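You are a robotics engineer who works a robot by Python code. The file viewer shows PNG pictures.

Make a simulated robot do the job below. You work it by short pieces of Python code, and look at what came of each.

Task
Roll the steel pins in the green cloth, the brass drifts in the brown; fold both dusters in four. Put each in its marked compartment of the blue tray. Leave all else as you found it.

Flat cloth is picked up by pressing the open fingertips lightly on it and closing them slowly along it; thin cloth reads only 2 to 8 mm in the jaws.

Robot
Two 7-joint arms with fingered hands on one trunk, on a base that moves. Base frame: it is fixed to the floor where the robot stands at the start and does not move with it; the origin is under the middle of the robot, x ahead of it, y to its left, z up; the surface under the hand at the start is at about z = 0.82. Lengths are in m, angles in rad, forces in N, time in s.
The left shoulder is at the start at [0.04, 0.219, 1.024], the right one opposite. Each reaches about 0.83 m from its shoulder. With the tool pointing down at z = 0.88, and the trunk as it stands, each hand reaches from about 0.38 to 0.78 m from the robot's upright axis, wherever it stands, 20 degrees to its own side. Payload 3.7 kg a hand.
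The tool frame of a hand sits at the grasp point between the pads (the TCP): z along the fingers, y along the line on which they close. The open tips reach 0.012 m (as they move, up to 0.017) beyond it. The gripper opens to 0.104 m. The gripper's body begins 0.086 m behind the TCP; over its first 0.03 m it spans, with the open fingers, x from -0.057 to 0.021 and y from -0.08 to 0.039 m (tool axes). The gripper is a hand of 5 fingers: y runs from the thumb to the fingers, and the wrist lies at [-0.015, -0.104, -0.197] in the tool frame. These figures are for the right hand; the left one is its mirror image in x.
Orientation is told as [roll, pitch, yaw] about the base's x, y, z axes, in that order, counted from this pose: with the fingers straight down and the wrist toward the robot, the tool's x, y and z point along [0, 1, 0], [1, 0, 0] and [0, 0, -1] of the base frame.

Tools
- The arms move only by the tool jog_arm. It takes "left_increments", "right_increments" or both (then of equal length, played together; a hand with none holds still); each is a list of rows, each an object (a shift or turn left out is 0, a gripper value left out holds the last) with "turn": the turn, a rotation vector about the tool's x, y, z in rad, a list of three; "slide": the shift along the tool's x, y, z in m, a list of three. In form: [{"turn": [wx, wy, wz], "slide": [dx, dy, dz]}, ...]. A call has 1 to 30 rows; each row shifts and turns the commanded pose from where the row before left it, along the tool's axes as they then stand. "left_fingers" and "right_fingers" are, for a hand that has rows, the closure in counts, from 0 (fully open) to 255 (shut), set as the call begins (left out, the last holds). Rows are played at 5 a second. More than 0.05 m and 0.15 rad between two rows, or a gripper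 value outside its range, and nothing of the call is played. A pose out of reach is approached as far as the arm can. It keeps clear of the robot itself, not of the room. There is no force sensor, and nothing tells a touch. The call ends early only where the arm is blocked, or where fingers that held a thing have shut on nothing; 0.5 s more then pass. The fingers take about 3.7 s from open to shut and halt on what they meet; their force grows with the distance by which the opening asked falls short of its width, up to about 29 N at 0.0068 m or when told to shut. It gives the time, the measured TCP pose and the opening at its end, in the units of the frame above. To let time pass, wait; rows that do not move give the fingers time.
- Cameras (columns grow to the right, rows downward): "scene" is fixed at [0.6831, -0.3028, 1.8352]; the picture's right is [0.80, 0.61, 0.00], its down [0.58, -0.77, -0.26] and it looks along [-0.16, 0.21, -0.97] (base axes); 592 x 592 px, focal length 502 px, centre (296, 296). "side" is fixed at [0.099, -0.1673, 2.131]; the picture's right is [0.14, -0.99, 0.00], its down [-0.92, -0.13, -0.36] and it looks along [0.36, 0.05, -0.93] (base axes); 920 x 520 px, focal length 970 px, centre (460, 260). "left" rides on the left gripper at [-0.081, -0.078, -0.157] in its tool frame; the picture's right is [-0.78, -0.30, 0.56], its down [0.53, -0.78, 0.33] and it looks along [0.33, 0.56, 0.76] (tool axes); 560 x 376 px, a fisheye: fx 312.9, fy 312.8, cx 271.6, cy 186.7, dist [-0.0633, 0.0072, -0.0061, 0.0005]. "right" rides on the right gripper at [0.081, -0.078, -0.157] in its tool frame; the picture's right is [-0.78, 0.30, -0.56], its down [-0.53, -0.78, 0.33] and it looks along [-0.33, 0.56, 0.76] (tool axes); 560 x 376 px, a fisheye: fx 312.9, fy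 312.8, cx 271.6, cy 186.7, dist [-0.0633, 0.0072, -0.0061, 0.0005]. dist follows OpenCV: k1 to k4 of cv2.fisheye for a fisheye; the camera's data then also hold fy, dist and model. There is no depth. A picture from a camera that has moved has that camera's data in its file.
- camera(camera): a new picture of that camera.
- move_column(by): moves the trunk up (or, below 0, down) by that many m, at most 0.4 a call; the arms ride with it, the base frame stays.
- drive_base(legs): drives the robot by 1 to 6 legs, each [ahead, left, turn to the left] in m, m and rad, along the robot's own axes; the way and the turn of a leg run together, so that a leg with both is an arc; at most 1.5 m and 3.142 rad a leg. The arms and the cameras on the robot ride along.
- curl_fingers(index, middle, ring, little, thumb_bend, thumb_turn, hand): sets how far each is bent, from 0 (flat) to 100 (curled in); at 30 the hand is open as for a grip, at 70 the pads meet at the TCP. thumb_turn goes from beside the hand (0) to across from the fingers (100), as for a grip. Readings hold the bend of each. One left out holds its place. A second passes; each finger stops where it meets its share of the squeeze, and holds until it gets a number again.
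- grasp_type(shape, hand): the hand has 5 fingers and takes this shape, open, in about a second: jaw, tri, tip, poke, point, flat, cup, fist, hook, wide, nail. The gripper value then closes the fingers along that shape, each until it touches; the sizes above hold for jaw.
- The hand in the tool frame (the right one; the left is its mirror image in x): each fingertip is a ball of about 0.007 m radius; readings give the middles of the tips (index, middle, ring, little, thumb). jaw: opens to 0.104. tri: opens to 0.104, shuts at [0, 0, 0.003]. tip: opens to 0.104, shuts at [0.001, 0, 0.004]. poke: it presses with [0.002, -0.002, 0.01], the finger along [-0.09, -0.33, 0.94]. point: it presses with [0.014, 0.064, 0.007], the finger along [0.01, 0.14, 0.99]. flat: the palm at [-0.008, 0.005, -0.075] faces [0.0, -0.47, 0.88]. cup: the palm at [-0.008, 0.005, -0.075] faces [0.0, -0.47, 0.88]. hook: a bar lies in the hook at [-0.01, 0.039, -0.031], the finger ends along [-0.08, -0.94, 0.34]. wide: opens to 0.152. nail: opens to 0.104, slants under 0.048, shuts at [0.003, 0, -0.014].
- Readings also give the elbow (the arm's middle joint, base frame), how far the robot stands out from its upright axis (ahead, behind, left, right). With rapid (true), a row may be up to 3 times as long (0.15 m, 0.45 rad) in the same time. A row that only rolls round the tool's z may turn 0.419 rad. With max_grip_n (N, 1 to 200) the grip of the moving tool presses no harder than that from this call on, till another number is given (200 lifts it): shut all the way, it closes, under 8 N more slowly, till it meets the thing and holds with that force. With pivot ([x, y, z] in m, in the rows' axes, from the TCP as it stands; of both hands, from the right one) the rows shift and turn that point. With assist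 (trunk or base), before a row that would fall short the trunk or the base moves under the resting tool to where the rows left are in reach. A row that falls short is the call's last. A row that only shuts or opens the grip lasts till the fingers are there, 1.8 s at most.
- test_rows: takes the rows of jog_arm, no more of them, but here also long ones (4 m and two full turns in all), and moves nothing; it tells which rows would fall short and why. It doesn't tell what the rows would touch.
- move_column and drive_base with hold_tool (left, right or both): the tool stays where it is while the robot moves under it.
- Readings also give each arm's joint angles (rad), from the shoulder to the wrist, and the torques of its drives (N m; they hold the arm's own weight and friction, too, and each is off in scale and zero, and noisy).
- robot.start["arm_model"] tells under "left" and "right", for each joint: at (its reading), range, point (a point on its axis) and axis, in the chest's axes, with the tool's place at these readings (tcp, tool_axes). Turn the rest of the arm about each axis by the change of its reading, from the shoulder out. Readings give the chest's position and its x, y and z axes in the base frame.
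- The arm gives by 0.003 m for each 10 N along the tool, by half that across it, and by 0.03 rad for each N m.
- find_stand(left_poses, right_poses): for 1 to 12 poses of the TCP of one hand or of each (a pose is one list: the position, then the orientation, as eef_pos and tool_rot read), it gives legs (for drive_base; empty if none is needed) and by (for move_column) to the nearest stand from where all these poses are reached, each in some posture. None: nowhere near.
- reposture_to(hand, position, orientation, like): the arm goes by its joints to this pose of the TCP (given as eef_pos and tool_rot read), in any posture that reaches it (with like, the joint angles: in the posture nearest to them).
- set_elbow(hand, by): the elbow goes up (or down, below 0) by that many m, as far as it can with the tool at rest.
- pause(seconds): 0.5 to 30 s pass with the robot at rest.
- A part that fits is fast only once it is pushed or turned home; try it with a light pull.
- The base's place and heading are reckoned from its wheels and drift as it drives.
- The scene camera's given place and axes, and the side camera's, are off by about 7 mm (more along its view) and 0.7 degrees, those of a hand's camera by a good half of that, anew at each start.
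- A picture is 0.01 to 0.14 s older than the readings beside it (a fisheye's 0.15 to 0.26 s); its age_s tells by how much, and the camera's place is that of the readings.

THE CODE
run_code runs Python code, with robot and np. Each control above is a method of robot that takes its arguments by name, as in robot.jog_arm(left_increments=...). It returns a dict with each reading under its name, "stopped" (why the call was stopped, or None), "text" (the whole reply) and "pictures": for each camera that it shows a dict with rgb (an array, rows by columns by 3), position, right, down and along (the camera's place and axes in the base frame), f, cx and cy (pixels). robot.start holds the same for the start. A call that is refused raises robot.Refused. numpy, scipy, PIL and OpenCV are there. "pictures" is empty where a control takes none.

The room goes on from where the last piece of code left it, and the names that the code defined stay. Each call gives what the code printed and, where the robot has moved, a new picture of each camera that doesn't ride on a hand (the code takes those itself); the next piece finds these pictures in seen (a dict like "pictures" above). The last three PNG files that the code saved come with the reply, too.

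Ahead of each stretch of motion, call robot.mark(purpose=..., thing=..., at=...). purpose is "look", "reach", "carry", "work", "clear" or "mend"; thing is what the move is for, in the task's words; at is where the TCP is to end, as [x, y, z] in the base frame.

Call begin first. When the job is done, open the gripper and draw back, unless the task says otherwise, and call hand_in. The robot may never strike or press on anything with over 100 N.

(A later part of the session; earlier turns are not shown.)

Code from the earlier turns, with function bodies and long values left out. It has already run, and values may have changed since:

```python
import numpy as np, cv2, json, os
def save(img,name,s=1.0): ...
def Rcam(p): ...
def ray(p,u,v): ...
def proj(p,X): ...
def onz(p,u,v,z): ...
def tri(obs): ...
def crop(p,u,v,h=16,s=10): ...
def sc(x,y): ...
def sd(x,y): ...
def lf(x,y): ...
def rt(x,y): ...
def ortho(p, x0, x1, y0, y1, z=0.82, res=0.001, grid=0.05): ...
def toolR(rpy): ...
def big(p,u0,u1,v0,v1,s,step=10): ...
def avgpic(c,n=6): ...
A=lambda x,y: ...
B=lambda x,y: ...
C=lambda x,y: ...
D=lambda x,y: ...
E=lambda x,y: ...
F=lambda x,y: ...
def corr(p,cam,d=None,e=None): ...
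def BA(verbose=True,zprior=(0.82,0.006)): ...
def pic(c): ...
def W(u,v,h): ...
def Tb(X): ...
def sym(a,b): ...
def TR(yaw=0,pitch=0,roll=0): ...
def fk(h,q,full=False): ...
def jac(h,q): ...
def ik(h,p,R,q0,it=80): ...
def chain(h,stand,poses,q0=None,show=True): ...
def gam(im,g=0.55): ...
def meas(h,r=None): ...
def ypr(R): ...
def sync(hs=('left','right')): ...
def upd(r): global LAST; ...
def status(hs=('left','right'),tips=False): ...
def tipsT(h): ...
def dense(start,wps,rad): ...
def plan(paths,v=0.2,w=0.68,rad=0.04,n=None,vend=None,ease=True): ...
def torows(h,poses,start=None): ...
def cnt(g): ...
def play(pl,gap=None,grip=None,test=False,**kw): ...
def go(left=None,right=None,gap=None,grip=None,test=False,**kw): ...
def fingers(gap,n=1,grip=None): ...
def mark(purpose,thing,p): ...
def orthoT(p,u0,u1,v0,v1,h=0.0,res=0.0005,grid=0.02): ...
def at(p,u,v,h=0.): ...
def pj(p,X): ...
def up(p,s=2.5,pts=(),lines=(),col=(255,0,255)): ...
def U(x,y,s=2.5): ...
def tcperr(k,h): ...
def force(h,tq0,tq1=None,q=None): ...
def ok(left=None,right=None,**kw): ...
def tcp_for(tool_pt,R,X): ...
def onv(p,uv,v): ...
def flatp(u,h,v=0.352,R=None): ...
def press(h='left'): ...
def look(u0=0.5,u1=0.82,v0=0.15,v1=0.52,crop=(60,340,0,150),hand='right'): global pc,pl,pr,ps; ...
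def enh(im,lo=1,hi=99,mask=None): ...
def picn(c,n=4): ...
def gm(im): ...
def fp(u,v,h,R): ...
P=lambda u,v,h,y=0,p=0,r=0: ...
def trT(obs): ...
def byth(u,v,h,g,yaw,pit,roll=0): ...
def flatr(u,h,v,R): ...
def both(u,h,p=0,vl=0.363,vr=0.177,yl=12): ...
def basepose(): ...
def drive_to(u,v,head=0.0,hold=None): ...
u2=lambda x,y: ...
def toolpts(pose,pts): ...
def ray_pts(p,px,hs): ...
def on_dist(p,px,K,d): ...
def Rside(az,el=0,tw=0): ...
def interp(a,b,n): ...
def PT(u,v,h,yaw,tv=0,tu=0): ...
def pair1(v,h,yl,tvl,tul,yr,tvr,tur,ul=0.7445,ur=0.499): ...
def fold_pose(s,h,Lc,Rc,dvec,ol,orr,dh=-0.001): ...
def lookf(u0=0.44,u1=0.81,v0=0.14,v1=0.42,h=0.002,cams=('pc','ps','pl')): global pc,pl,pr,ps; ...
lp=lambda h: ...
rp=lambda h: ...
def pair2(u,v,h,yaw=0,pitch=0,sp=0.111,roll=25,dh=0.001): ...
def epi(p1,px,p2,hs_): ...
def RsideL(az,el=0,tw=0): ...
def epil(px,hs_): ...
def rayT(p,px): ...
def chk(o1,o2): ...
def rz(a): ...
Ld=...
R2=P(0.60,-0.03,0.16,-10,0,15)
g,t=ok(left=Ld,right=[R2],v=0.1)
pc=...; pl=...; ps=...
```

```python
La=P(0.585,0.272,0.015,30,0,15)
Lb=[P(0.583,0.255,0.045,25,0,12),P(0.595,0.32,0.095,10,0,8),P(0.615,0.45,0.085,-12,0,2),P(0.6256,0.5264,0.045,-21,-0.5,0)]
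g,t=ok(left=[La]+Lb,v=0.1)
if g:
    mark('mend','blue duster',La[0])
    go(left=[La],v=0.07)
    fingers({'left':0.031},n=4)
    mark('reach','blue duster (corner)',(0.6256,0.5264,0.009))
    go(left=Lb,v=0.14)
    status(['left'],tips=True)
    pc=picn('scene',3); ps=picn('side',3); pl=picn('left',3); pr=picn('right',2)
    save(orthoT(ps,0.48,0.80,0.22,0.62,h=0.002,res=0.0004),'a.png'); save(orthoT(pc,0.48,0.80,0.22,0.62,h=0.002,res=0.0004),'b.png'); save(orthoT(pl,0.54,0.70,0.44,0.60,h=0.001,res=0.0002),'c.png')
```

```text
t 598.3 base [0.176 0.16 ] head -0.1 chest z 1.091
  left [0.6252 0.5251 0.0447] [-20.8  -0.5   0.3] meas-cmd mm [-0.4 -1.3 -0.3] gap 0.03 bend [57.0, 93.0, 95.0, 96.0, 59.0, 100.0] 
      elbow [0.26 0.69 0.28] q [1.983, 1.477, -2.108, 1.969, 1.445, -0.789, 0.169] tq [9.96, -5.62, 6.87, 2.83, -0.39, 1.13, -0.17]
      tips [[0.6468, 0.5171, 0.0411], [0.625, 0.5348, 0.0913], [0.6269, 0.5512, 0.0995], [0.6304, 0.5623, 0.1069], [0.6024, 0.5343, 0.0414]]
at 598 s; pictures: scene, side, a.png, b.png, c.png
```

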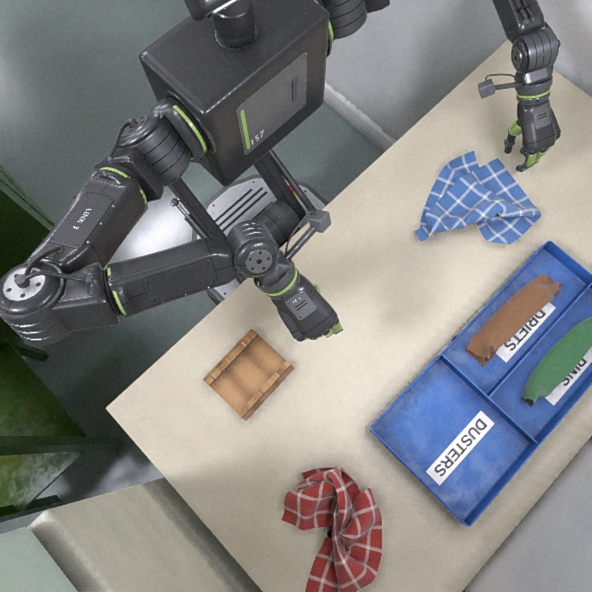

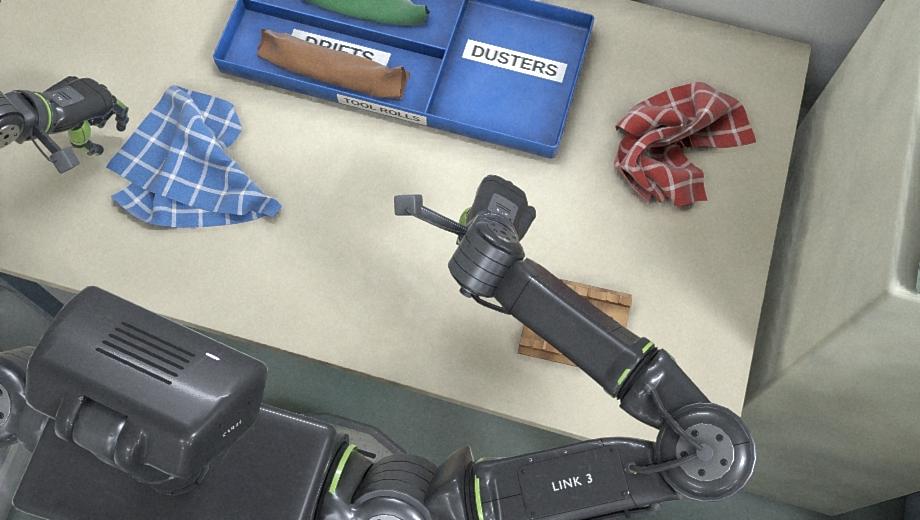

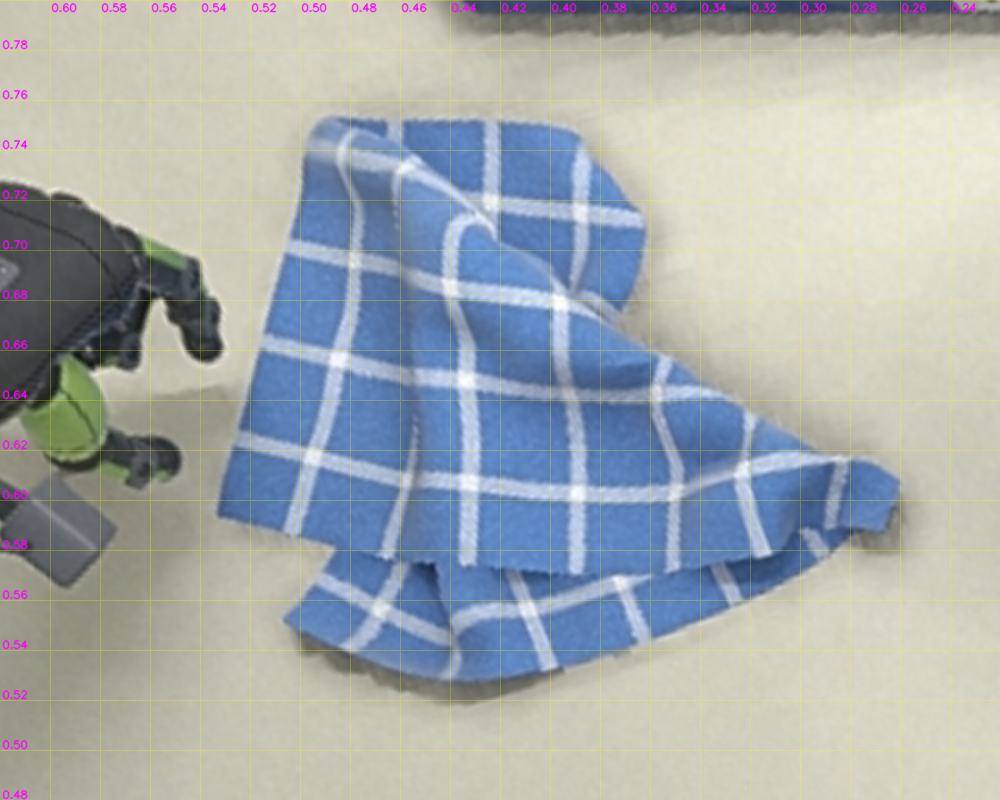

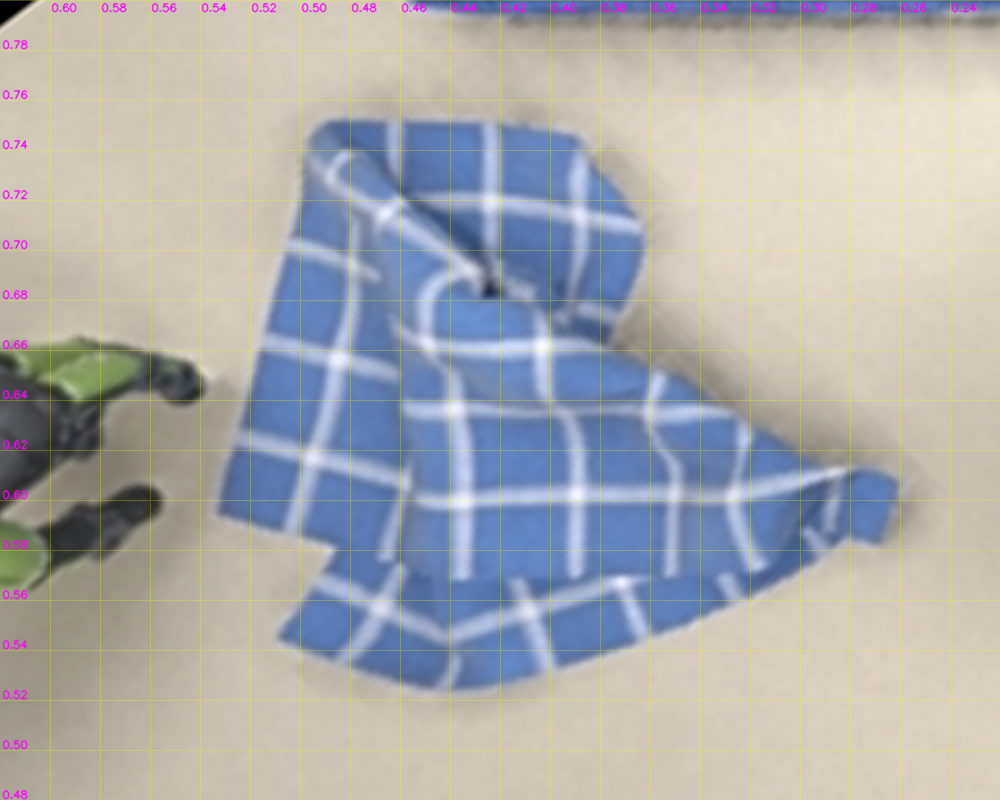

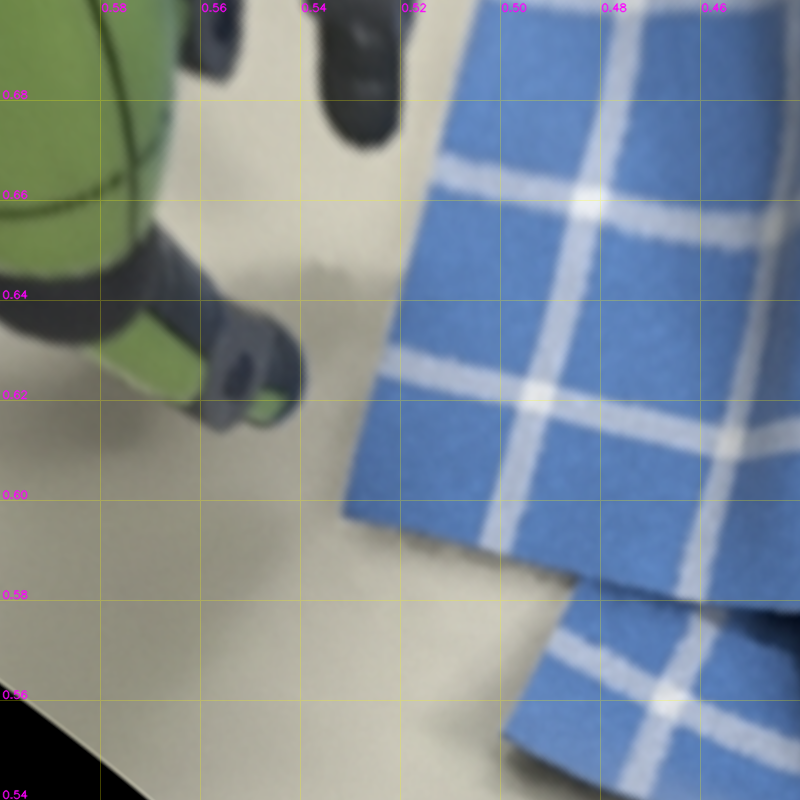

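```python
k=(0.6211,0.5125)
go(left=[P(k[0],k[1],0.025,-14,-0.5,0),P(k[0],k[1],0.009,-14,-0.5,0)],v=0.05)
status(['left'],tips=True)
fingers({'left':0.002},n=8,grip=6)
status(['left'],tips=True); tp=tipsT('left'); print('tip dist',np.linalg.norm(tp[0]-tp[4]))
pl=picn('left',3); save(gam(big(pl,200,400,140,330,5,20)),'c.png')
```

```text
t 599.7 base [0.176 0.16 ] head -0.1 chest z 1.091
  left [0.621  0.5113 0.0133] [-13.8  -0.5   0.2] meas-cmd mm [-0.1 -1.2  4.3] gap 0.0305 bend [57.0, 93.0, 95.0, 96.0, 58.0, 100.0] 
      elbow [0.27 0.69 0.28] q [1.899, 1.445, -2.14, 2.033, 1.183, -0.735, 0.511] tq [7.55, -5.48, 5.53, 2.55, -0.26, 0.21, -0.24]
      tips [[0.6434, 0.506, 0.0097], [0.6196, 0.5209, 0.0599], [0.6195, 0.5374, 0.068], [0.6216, 0.5489, 0.0755], [0.5987, 0.5187, 0.0105]]
t 602.2 base [0.176 0.16 ] head -0.1 chest z 1.091
  left [0.622  0.511  0.0128] [-13.7  -0.7   0.2] meas-cmd mm [ 0.9 -1.5  3.8] gap 0.0043 bend [70.0, 100.0, 100.0, 100.0, 68.0, 100.0] 
      elbow [0.27 0.69 0.28] q [1.897, 1.445, -2.14, 2.033, 1.178, -0.73, 0.517] tq [6.43, -4.38, 4.0, 3.27, -0.25, 0.19, -0.13]
      tips [[0.6275, 0.5078, 0.0102], [0.6214, 0.5187, 0.0719], [0.6226, 0.5357, 0.0781], [0.6247, 0.549, 0.0833], [0.6128, 0.5121, 0.0106]]
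tip dist 0.015323511346946596
at 602 s; pictures: scene, side, c.png
```

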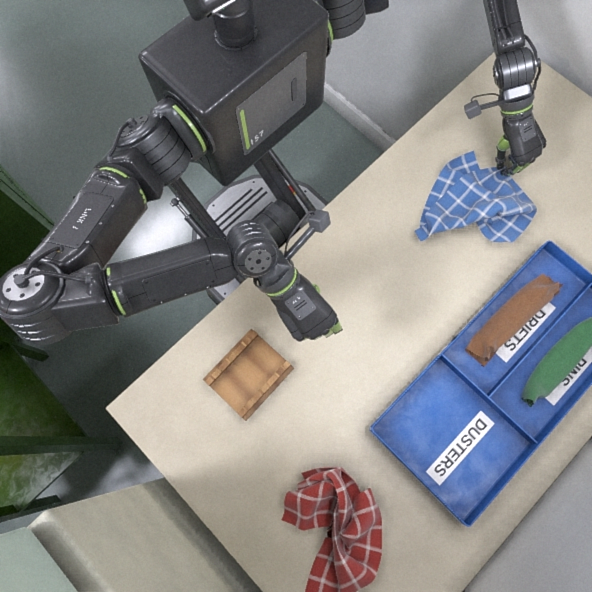

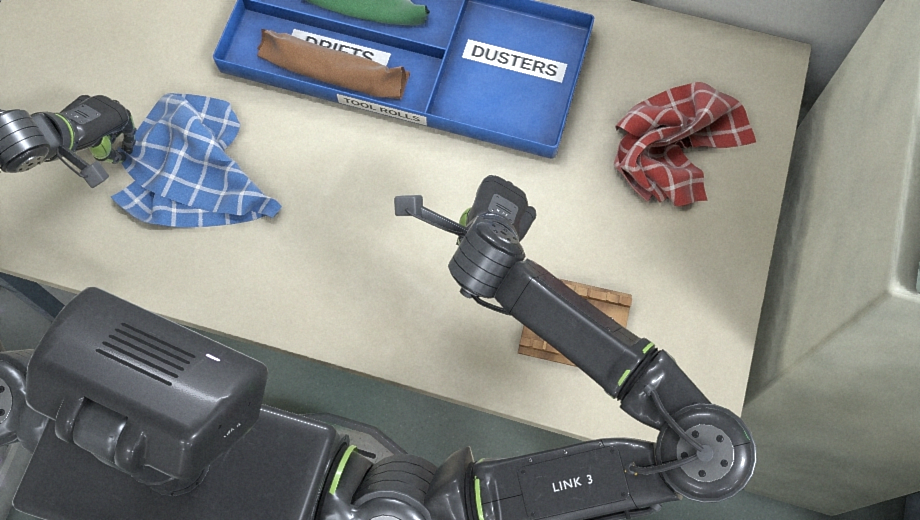

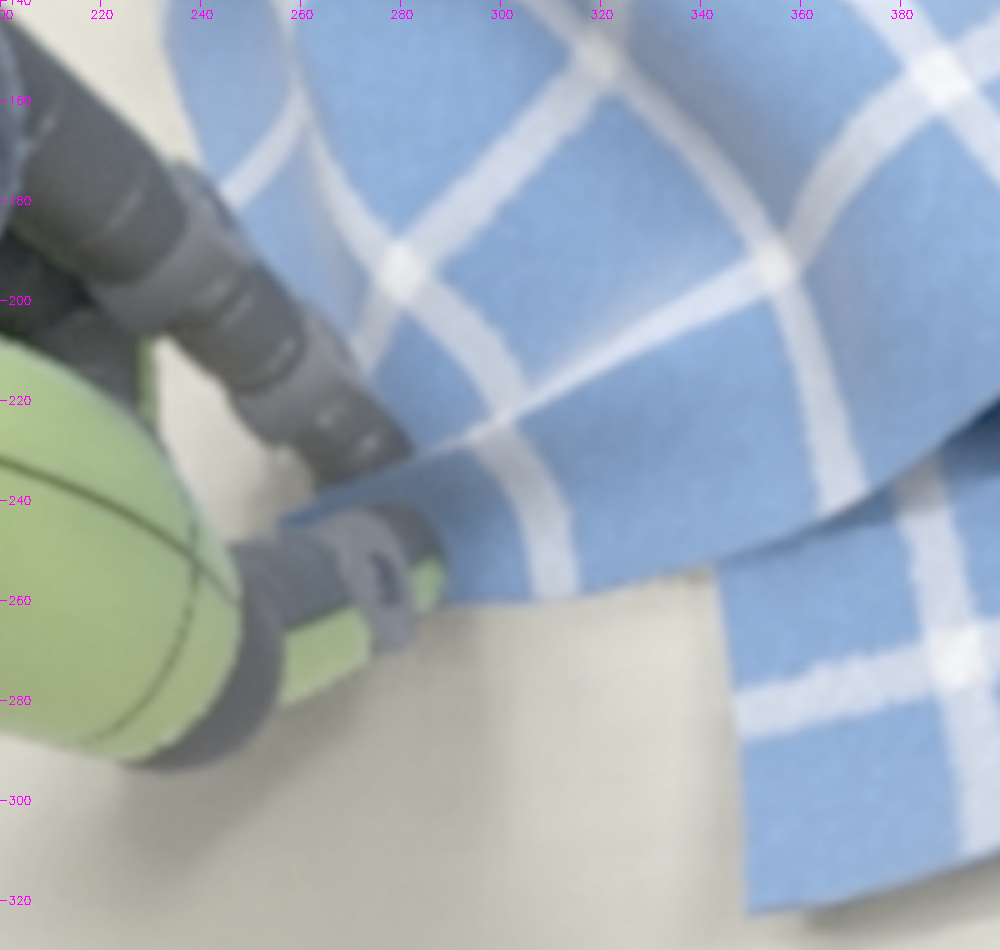

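```python
Lb=[P(0.625,0.508,0.035,-14,-0.5,0),P(0.65,0.492,0.09,-18,-3,0),P(0.72,0.45,0.135,-28,-8,0),P(0.805,0.395,0.105,-40,-12,0)]
Rh=P(0.60,0.13,0.12,-30,0,15)
g,t=ok(left=Lb,right=[Rh],v=0.1)
if g:
    mark('work','blue duster',Lb[-1][0])
    go(left=Lb,right=[Rh],gap={'left':0.0},grip=10,v=0.10)
    status(['left','right']); tp=tipsT('left'); print('tip dist',np.linalg.norm(tp[0]-tp[4]))
    pc=picn('scene',3); ps=picn('side',3); pl=picn('left',2); pr=picn('right',3)
    save(orthoT(ps,0.48,0.84,0.18,0.58,h=0.002,res=0.0004),'a.png'); save(orthoT(pc,0.48,0.84,0.18,0.58,h=0.002,res=0.0004),'b.png'); save(np.hstack([gam(pl['rgb']),gam(pr['rgb'])]),'c.png',1.7)
```

```text
t 606.3 base [0.176 0.16 ] head -0.1 chest z 1.092
  left [0.8057 0.3949 0.1042] [-39.8 -12.2  -0. ] meas-cmd mm [ 0.7 -0.1 -0.8] gap 0.0046 bend [70.0, 100.0, 100.0, 100.0, 68.0, 100.0] 
      elbow [0.43 0.61 0.3 ] q [1.717, 0.878, -1.791, 1.356, 1.97, -0.661, -0.384] tq [20.77, -2.23, 7.97, 2.32, -0.06, 1.22, -0.15]
  right [0.6    0.1295 0.1191] [-29.7   0.1  14.9] meas-cmd mm [-0.  -0.5 -0.9] gap 0.0317 bend [58.0, 93.0, 95.0, 96.0, 58.0, 100.0] 
      elbow [ 0.49 -0.15  0.41] q [2.072, 0.349, -1.922, 2.18, -1.915, 1.454, -0.677] tq [13.4, 1.2, 5.53, -1.98, -0.71, 0.4, 0.05]
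tip dist 0.015176956216580504
at 606 s; pictures: scene, side, a.png, b.png, c.png
```

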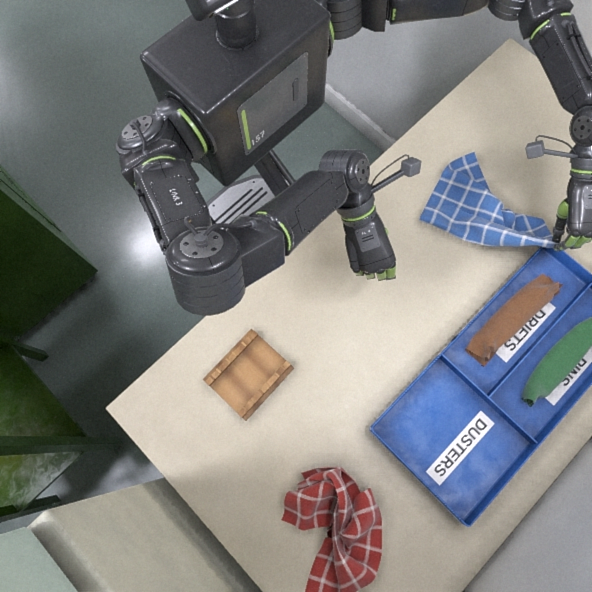

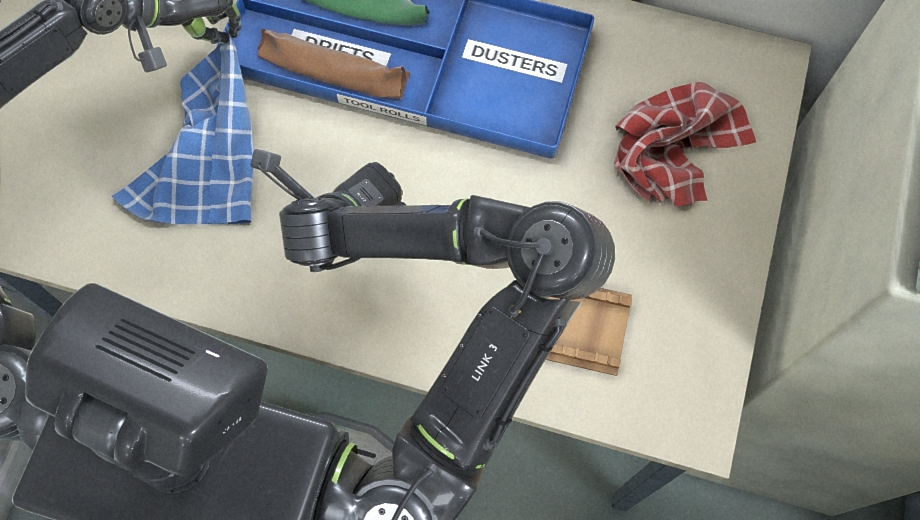

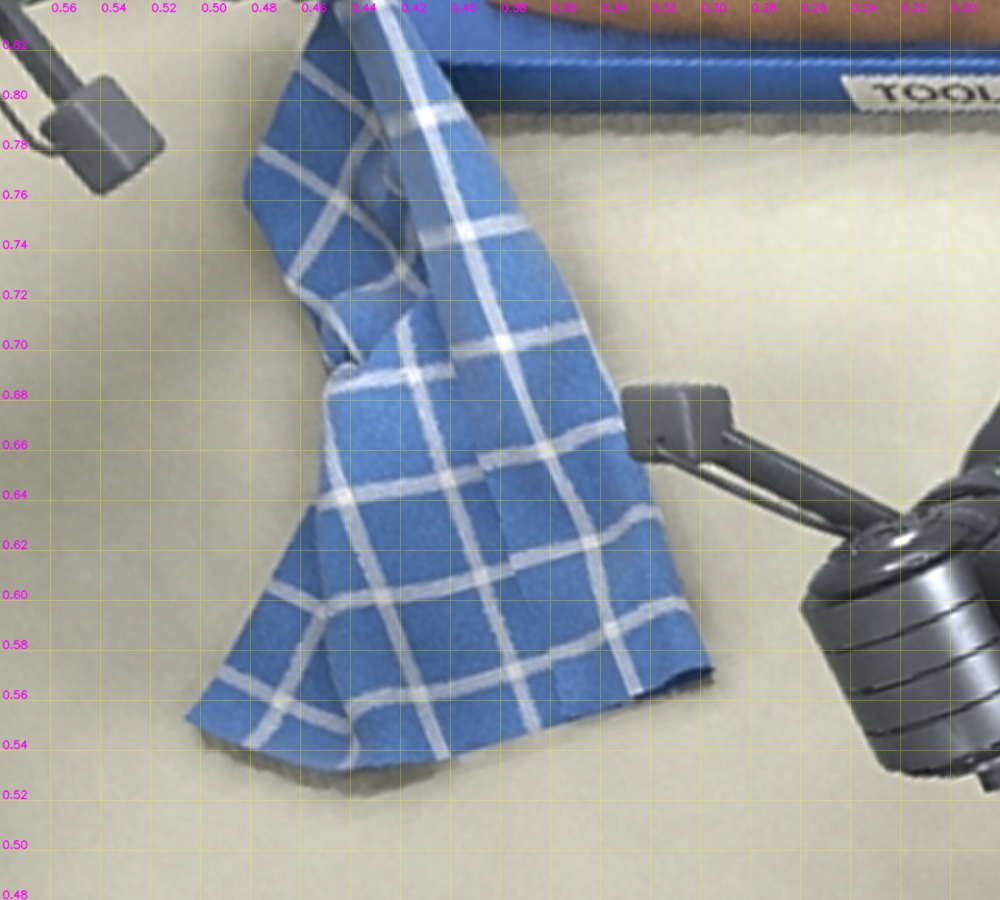

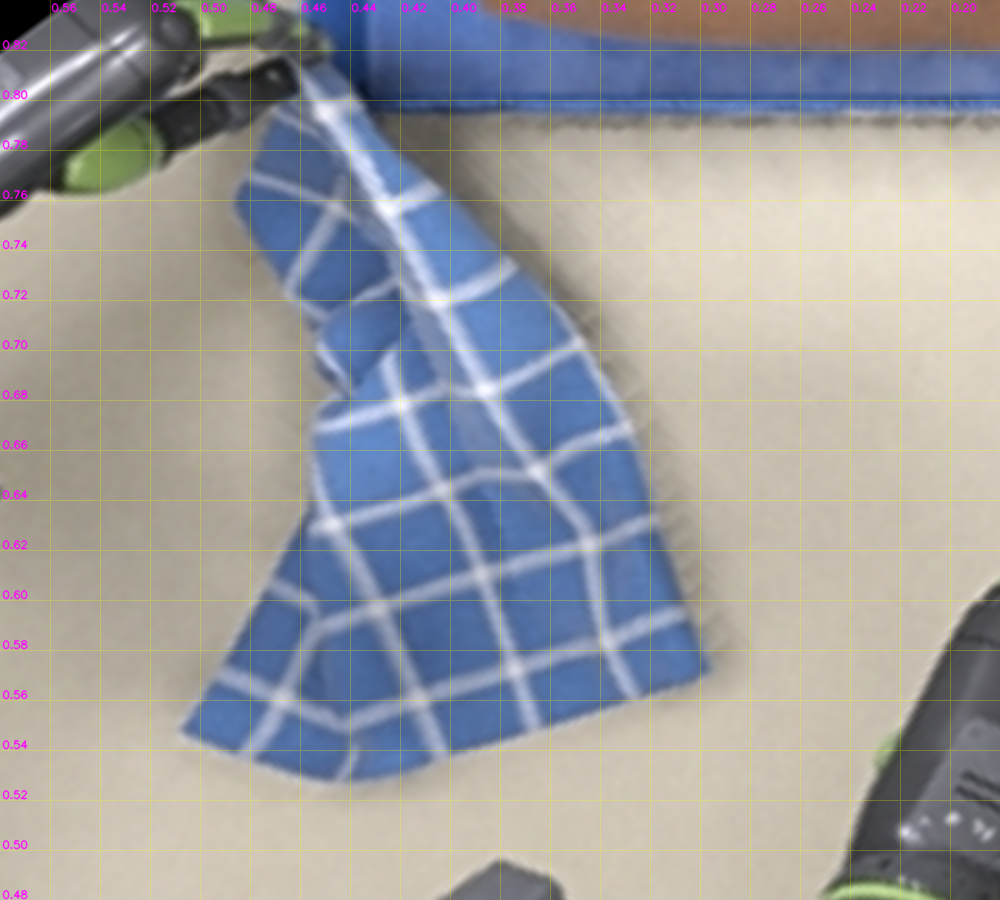

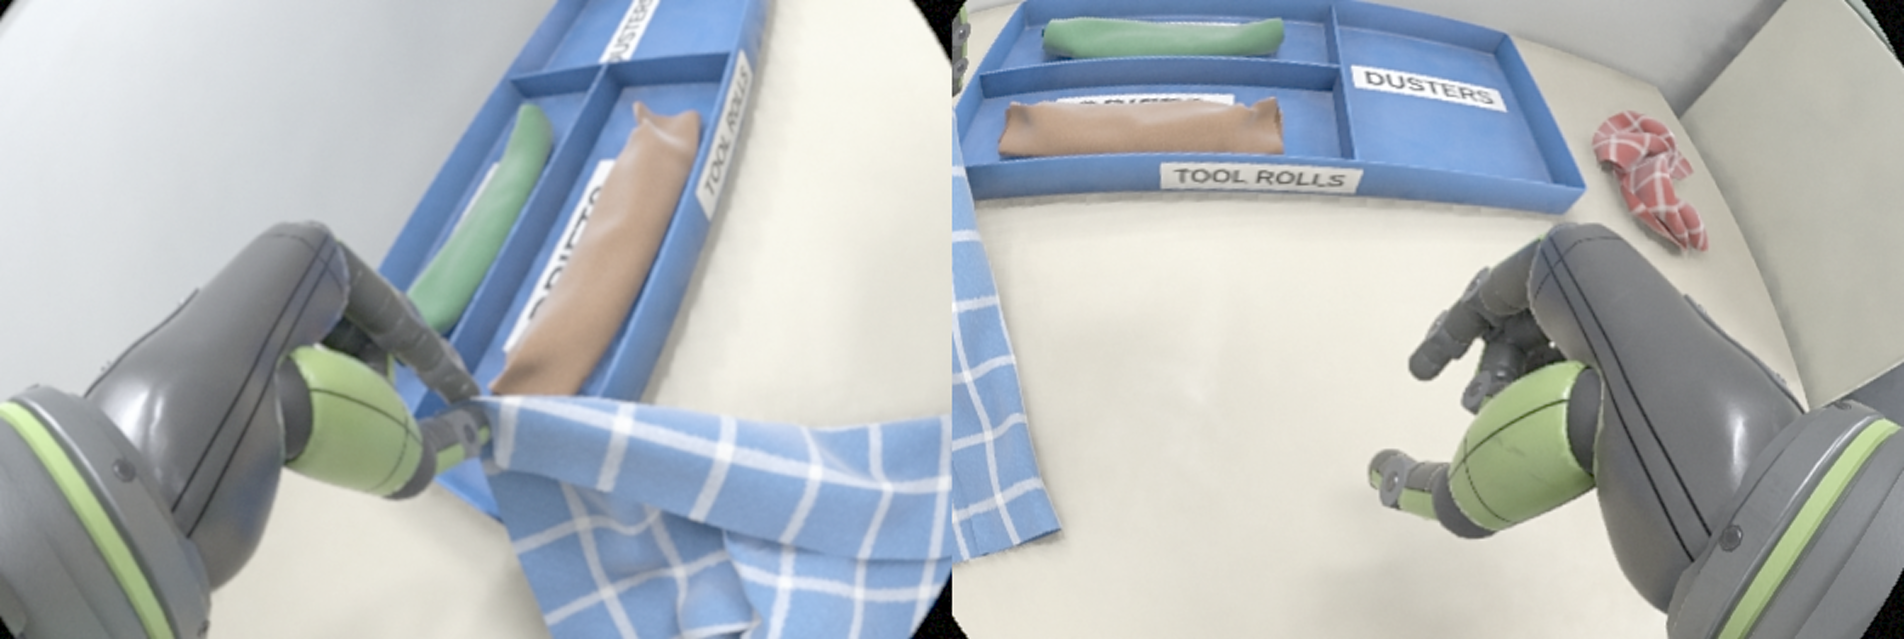

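```python
Rb=[P(0.59,0.24,0.085,-30,0,8),P(0.581,0.338,0.042,-28,-0.5,0)]
g,t=ok(right=Rb+[P(0.581,0.338,0.012,-28,-0.5,0)],v=0.1)
if g:
    mark('reach','blue duster (second corner)',(0.581,0.338,0.012))
    go(right=Rb,gap={'right':0.027},v=0.12)
    status(['left','right'],tips=True)
    pl=picn('left',3); pr=picn('right',4)
    save(gam(orthoT(pr,0.52,0.68,0.26,0.44,h=0.003,res=0.0002)),'a.png'); save(gam(orthoT(pl,0.52,0.68,0.26,0.44,h=0.003,res=0.0002)),'b.png'); save(np.hstack([gam(pl['rgb']),gam(pr['rgb'])]),'c.png',1.7)
```

```text
t 609.0 base [0.176 0.16 ] head -0.1 chest z 1.091
  left [0.8057 0.3951 0.104 ] [-39.8 -12.1  -0. ] meas-cmd mm [ 0.7  0.1 -1. ] gap 0.0046 bend [70.0, 100.0, 100.0, 100.0, 68.0, 100.0] 
      elbow [0.43 0.61 0.3 ] q [1.721, 0.874, -1.794, 1.358, 1.967, -0.66, -0.377] tq [21.34, -2.94, 8.33, 1.78, -0.16, 1.13, -0.1]
      tips [[0.8096, 0.3896, 0.1026], [0.7997, 0.4099, 0.1614], [0.8081, 0.4256, 0.166], [0.8137, 0.4363, 0.1718], [0.7989, 0.4001, 0.1003]]
  right [0.5819 0.3372 0.0412] [-28.2  -0.4  -0.1] meas-cmd mm [ 0.9 -0.8 -0.8] gap 0.024 bend [58.0, 93.0, 95.0, 96.0, 61.0, 100.0] 
      elbow [0.5  0.08 0.27] q [1.587, -0.396, -1.695, 1.325, -2.056, 1.836, -0.972] tq [13.96, -0.04, 6.41, -0.81, -0.51, 0.45, 0.0]
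      tips [[0.6004, 0.3273, 0.0375], [0.5747, 0.332, 0.0878], [0.5639, 0.319, 0.096], [0.557, 0.3098, 0.1018], [0.5629, 0.3466, 0.0385]]
at 609 s; pictures: scene, side, a.png, b.png, c.png
```

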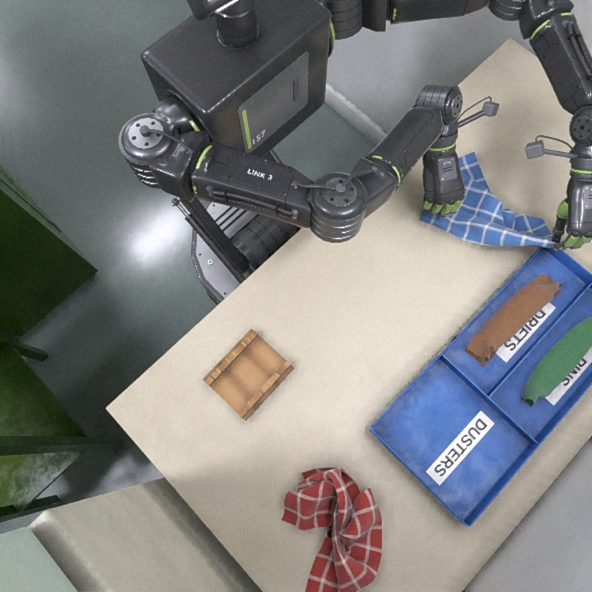

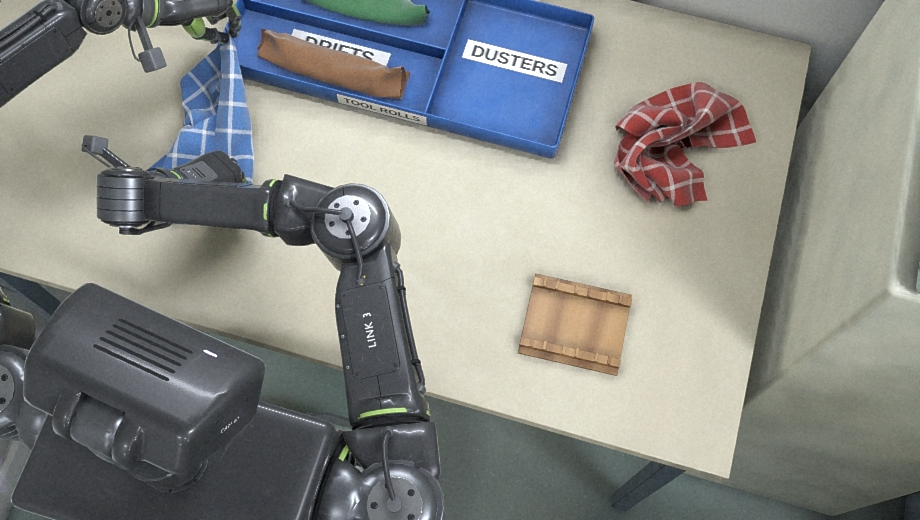

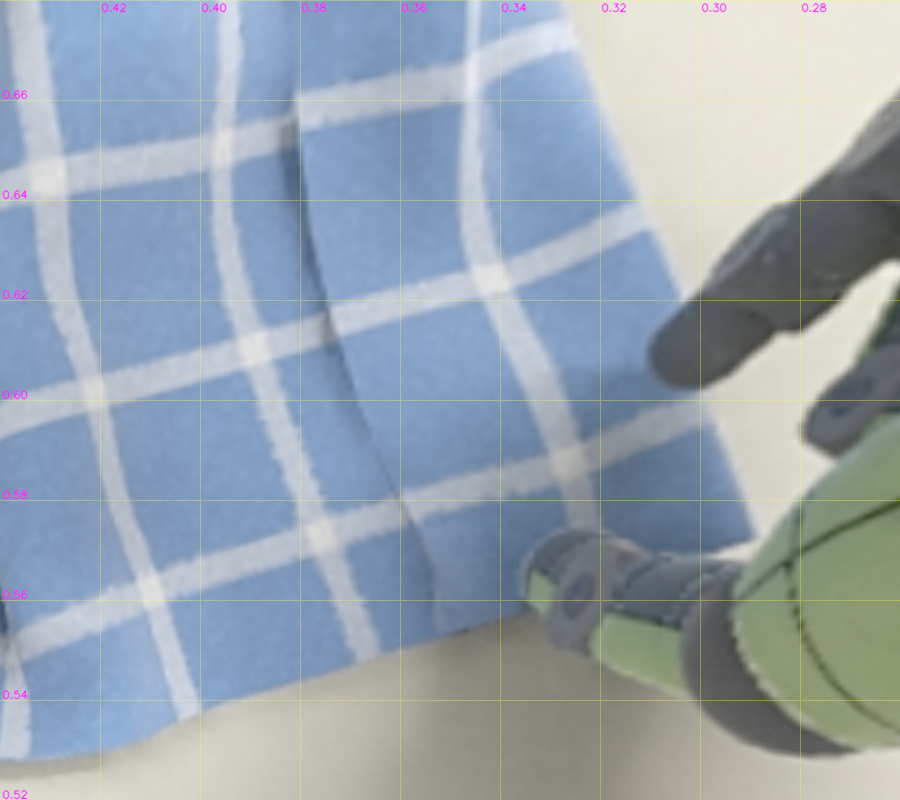

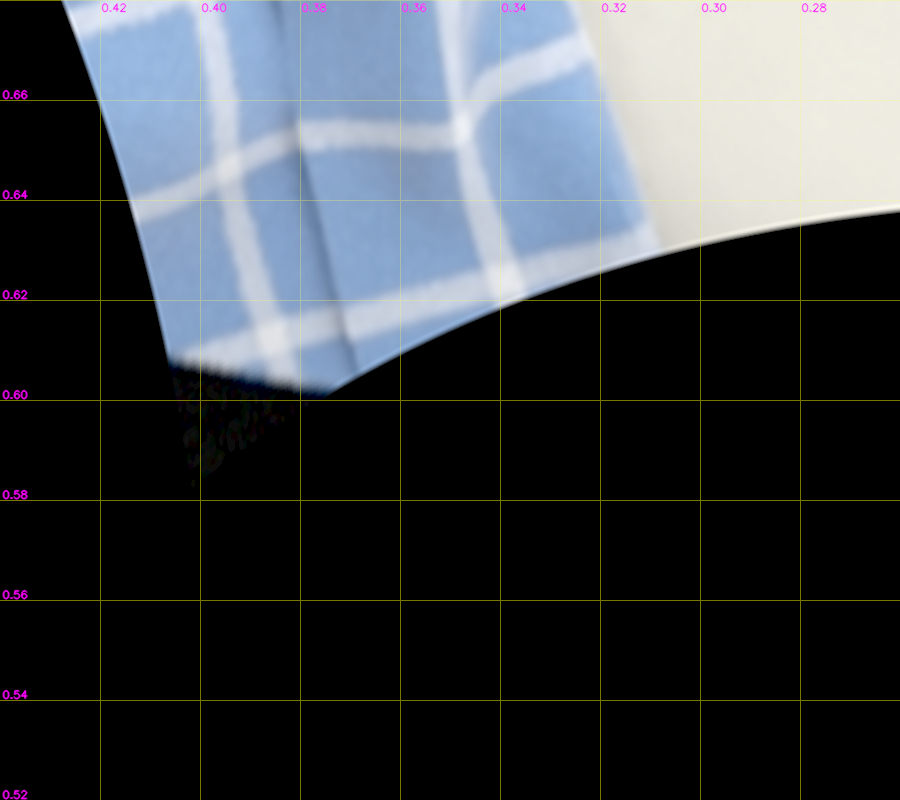

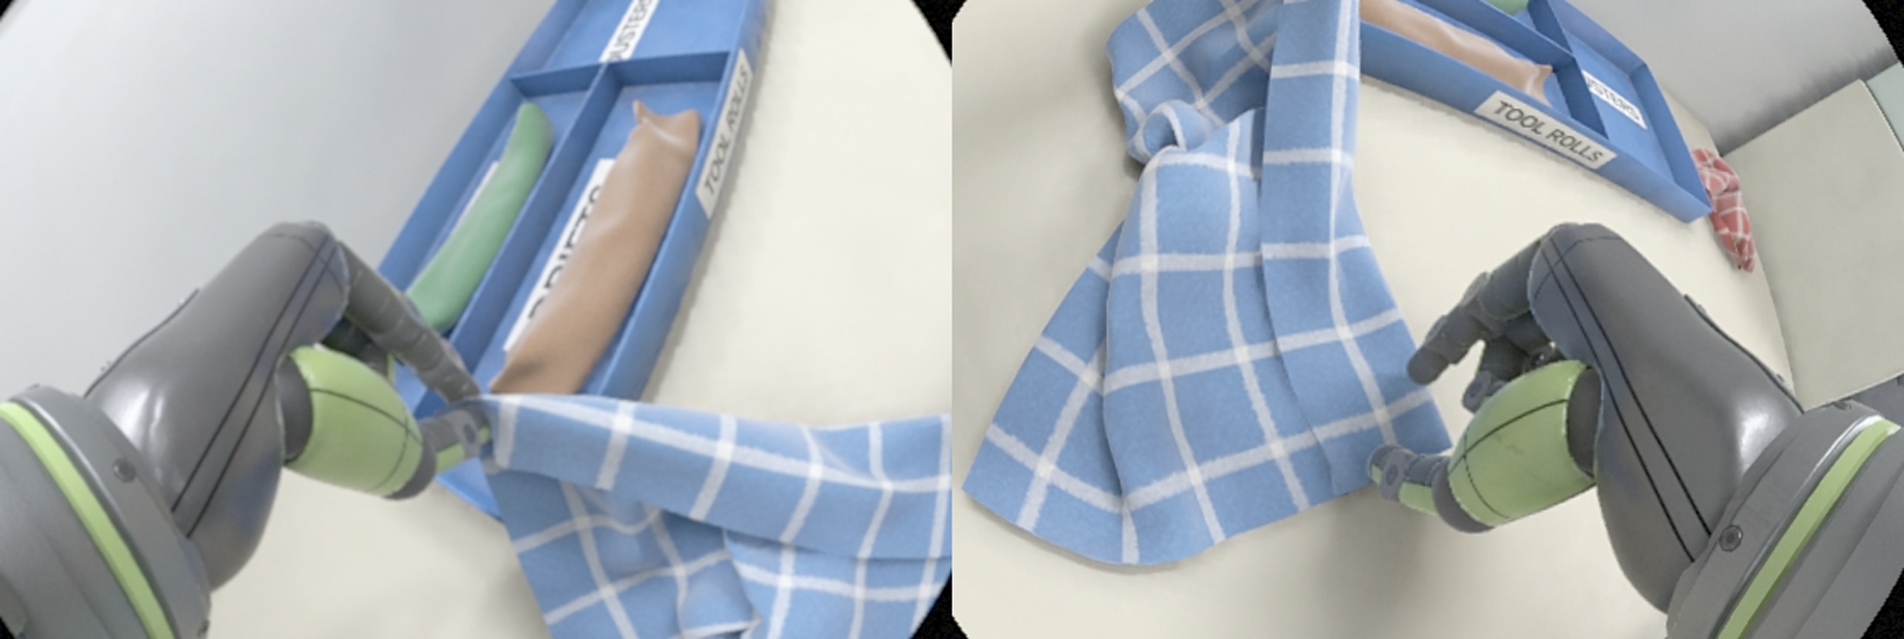

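```python
go(right=[P(0.5815,0.3378,0.0135,-28,-0.5,0)],v=0.04)
status(['right'],tips=True)
fingers({'right':0.002},n=8,grip=6)
status(['right'],tips=True); tp=tipsT('right'); print('tip dist',np.linalg.norm(tp[0]-tp[4]))
pr=picn('right',3); save(gam(big(pr,150,370,140,330,5,20)),'c.png')
```

```text
t 610.3 base [0.176 0.16 ] head -0.1 chest z 1.091
  right [0.5819 0.3378 0.0161] [-28.   -0.4   0.1] meas-cmd mm [0.4 0.  2.6] gap 0.0245 bend [59.0, 93.0, 95.0, 96.0, 61.0, 100.0] 
      elbow [0.5  0.08 0.25] q [1.494, -0.394, -1.698, 1.311, -2.149, 1.838, -0.981] tq [10.91, 0.32, 4.4, -0.52, -0.06, 0.24, -0.11]
      tips [[0.6004, 0.328, 0.0124], [0.5746, 0.3324, 0.0627], [0.5638, 0.3193, 0.0708], [0.557, 0.3102, 0.0766], [0.5629, 0.3472, 0.0134]]
t 612.9 base [0.176 0.16 ] head -0.1 chest z 1.091
  right [0.582  0.3377 0.0148] [-28.   -0.4   0.1] meas-cmd mm [ 0.5 -0.1  1.3] gap 0.0046 bend [70.0, 100.0, 100.0, 100.0, 68.0, 100.0] 
      elbow [0.5  0.08 0.25] q [1.494, -0.394, -1.7, 1.311, -2.149, 1.838, -0.979] tq [12.07, -0.03, 4.92, -0.41, -0.31, 0.3, -0.01]
      tips [[0.5884, 0.3352, 0.0114], [0.5758, 0.3313, 0.0722], [0.5663, 0.318, 0.0803], [0.5593, 0.3073, 0.0841], [0.5734, 0.342, 0.0126]]
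tip dist 0.016488177582740886
at 613 s; pictures: scene, side, c.png
```

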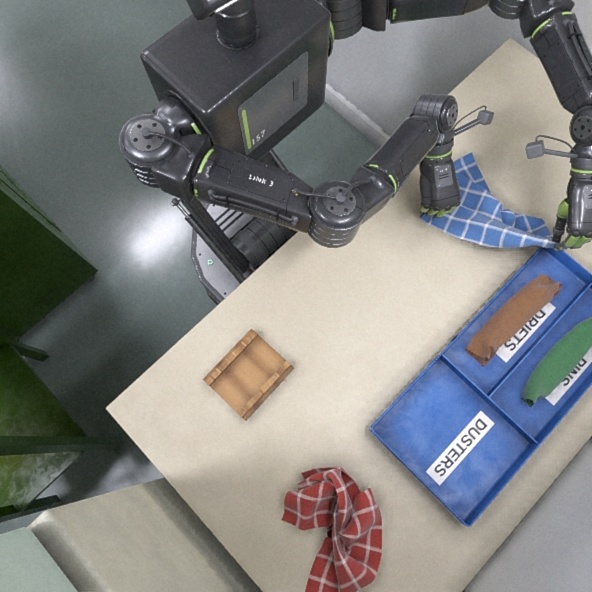

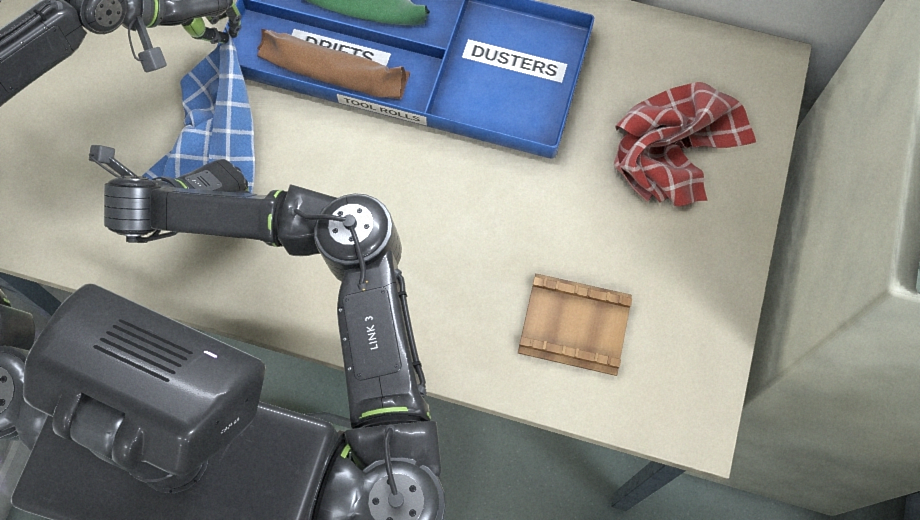

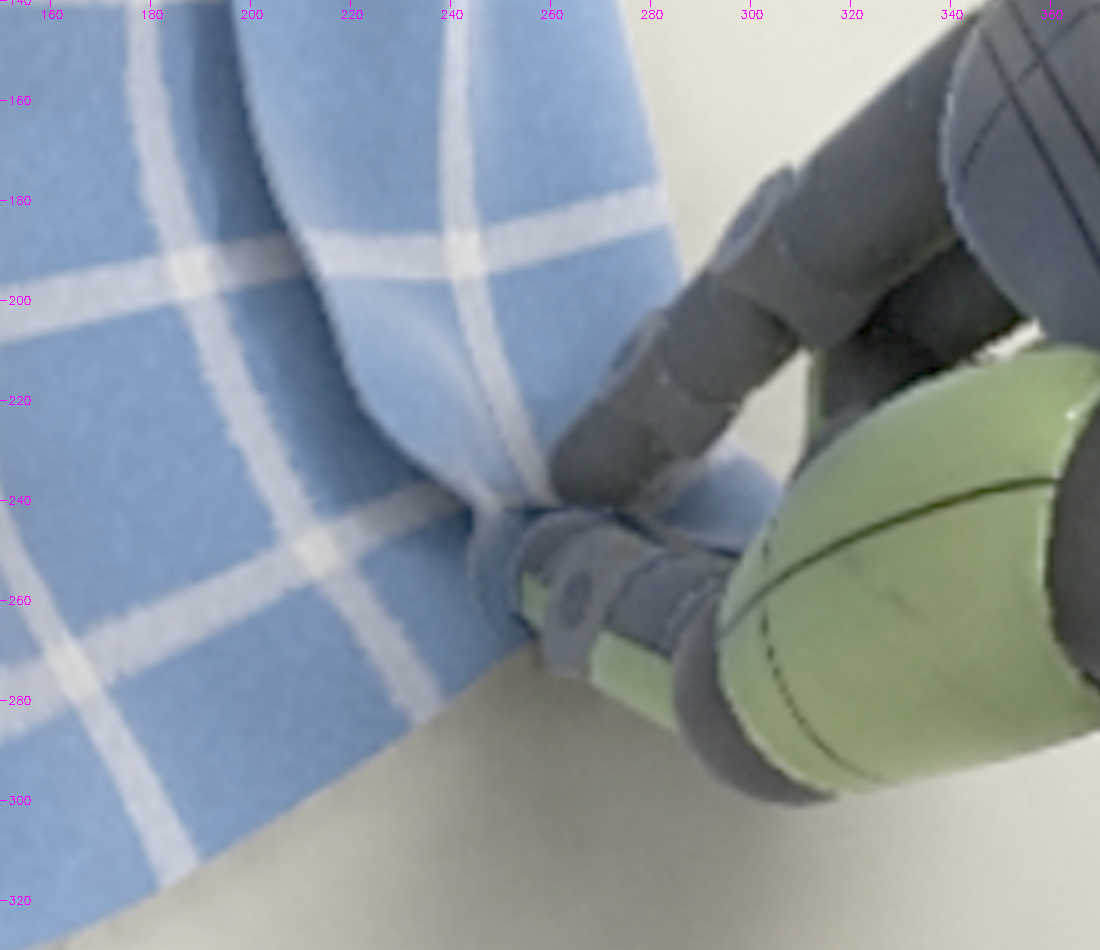

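```python
Rb=[P(0.582,0.336,0.035,-28,-0.5,0),PT(0.575,0.30,0.085,-34,10,0)]
Lb=[P(0.80,0.37,0.14,-48,-10,0)]
g,t=ok(right=Rb,left=Lb,v=0.06)
if g:
    mark('work','blue duster',Rb[-1][0])
    go(right=Rb,left=Lb,gap={'right':0.0},grip=10,v=0.07)
    status(['left','right'])
    for h in ('left','right'): tp=tipsT(h); print(h,'tip dist',np.linalg.norm(tp[0]-tp[4]))
    pl=picn('left',2); pr=picn('right',2); save(np.hstack([gam(pl['rgb']),gam(pr['rgb'])]),'c.png',1.7)
```

```text
t 614.8 base [0.176 0.16 ] head -0.1 chest z 1.091
  left [0.801  0.3705 0.1393] [-47.9 -10.    0.1] meas-cmd mm [ 1.   0.5 -0.7] gap 0.0046 bend [70.0, 100.0, 100.0, 100.0, 68.0, 100.0] 
      elbow [0.45 0.59 0.31] q [1.773, 0.805, -1.759, 1.285, 2.08, -0.819, -0.515] tq [22.19, -2.64, 7.33, 2.18, -0.01, 1.06, -0.16]
  right [0.5758 0.2994 0.0845] [-33.5   5.7   8.1] meas-cmd mm [ 0.8 -0.6 -0.5] gap 0.0 bend [70.0, 100.0, 100.0, 100.0, 69.0, 100.0] 
      elbow [0.52 0.02 0.29] q [1.639, -0.187, -1.571, 1.607, -1.984, 1.859, -0.775] tq [13.9, 0.43, 6.66, -0.82, -0.48, 0.45, -0.02]
left tip dist 0.015176956216580433
right tip dist 0.014414229081015804
at 615 s; pictures: scene, side, c.png
```

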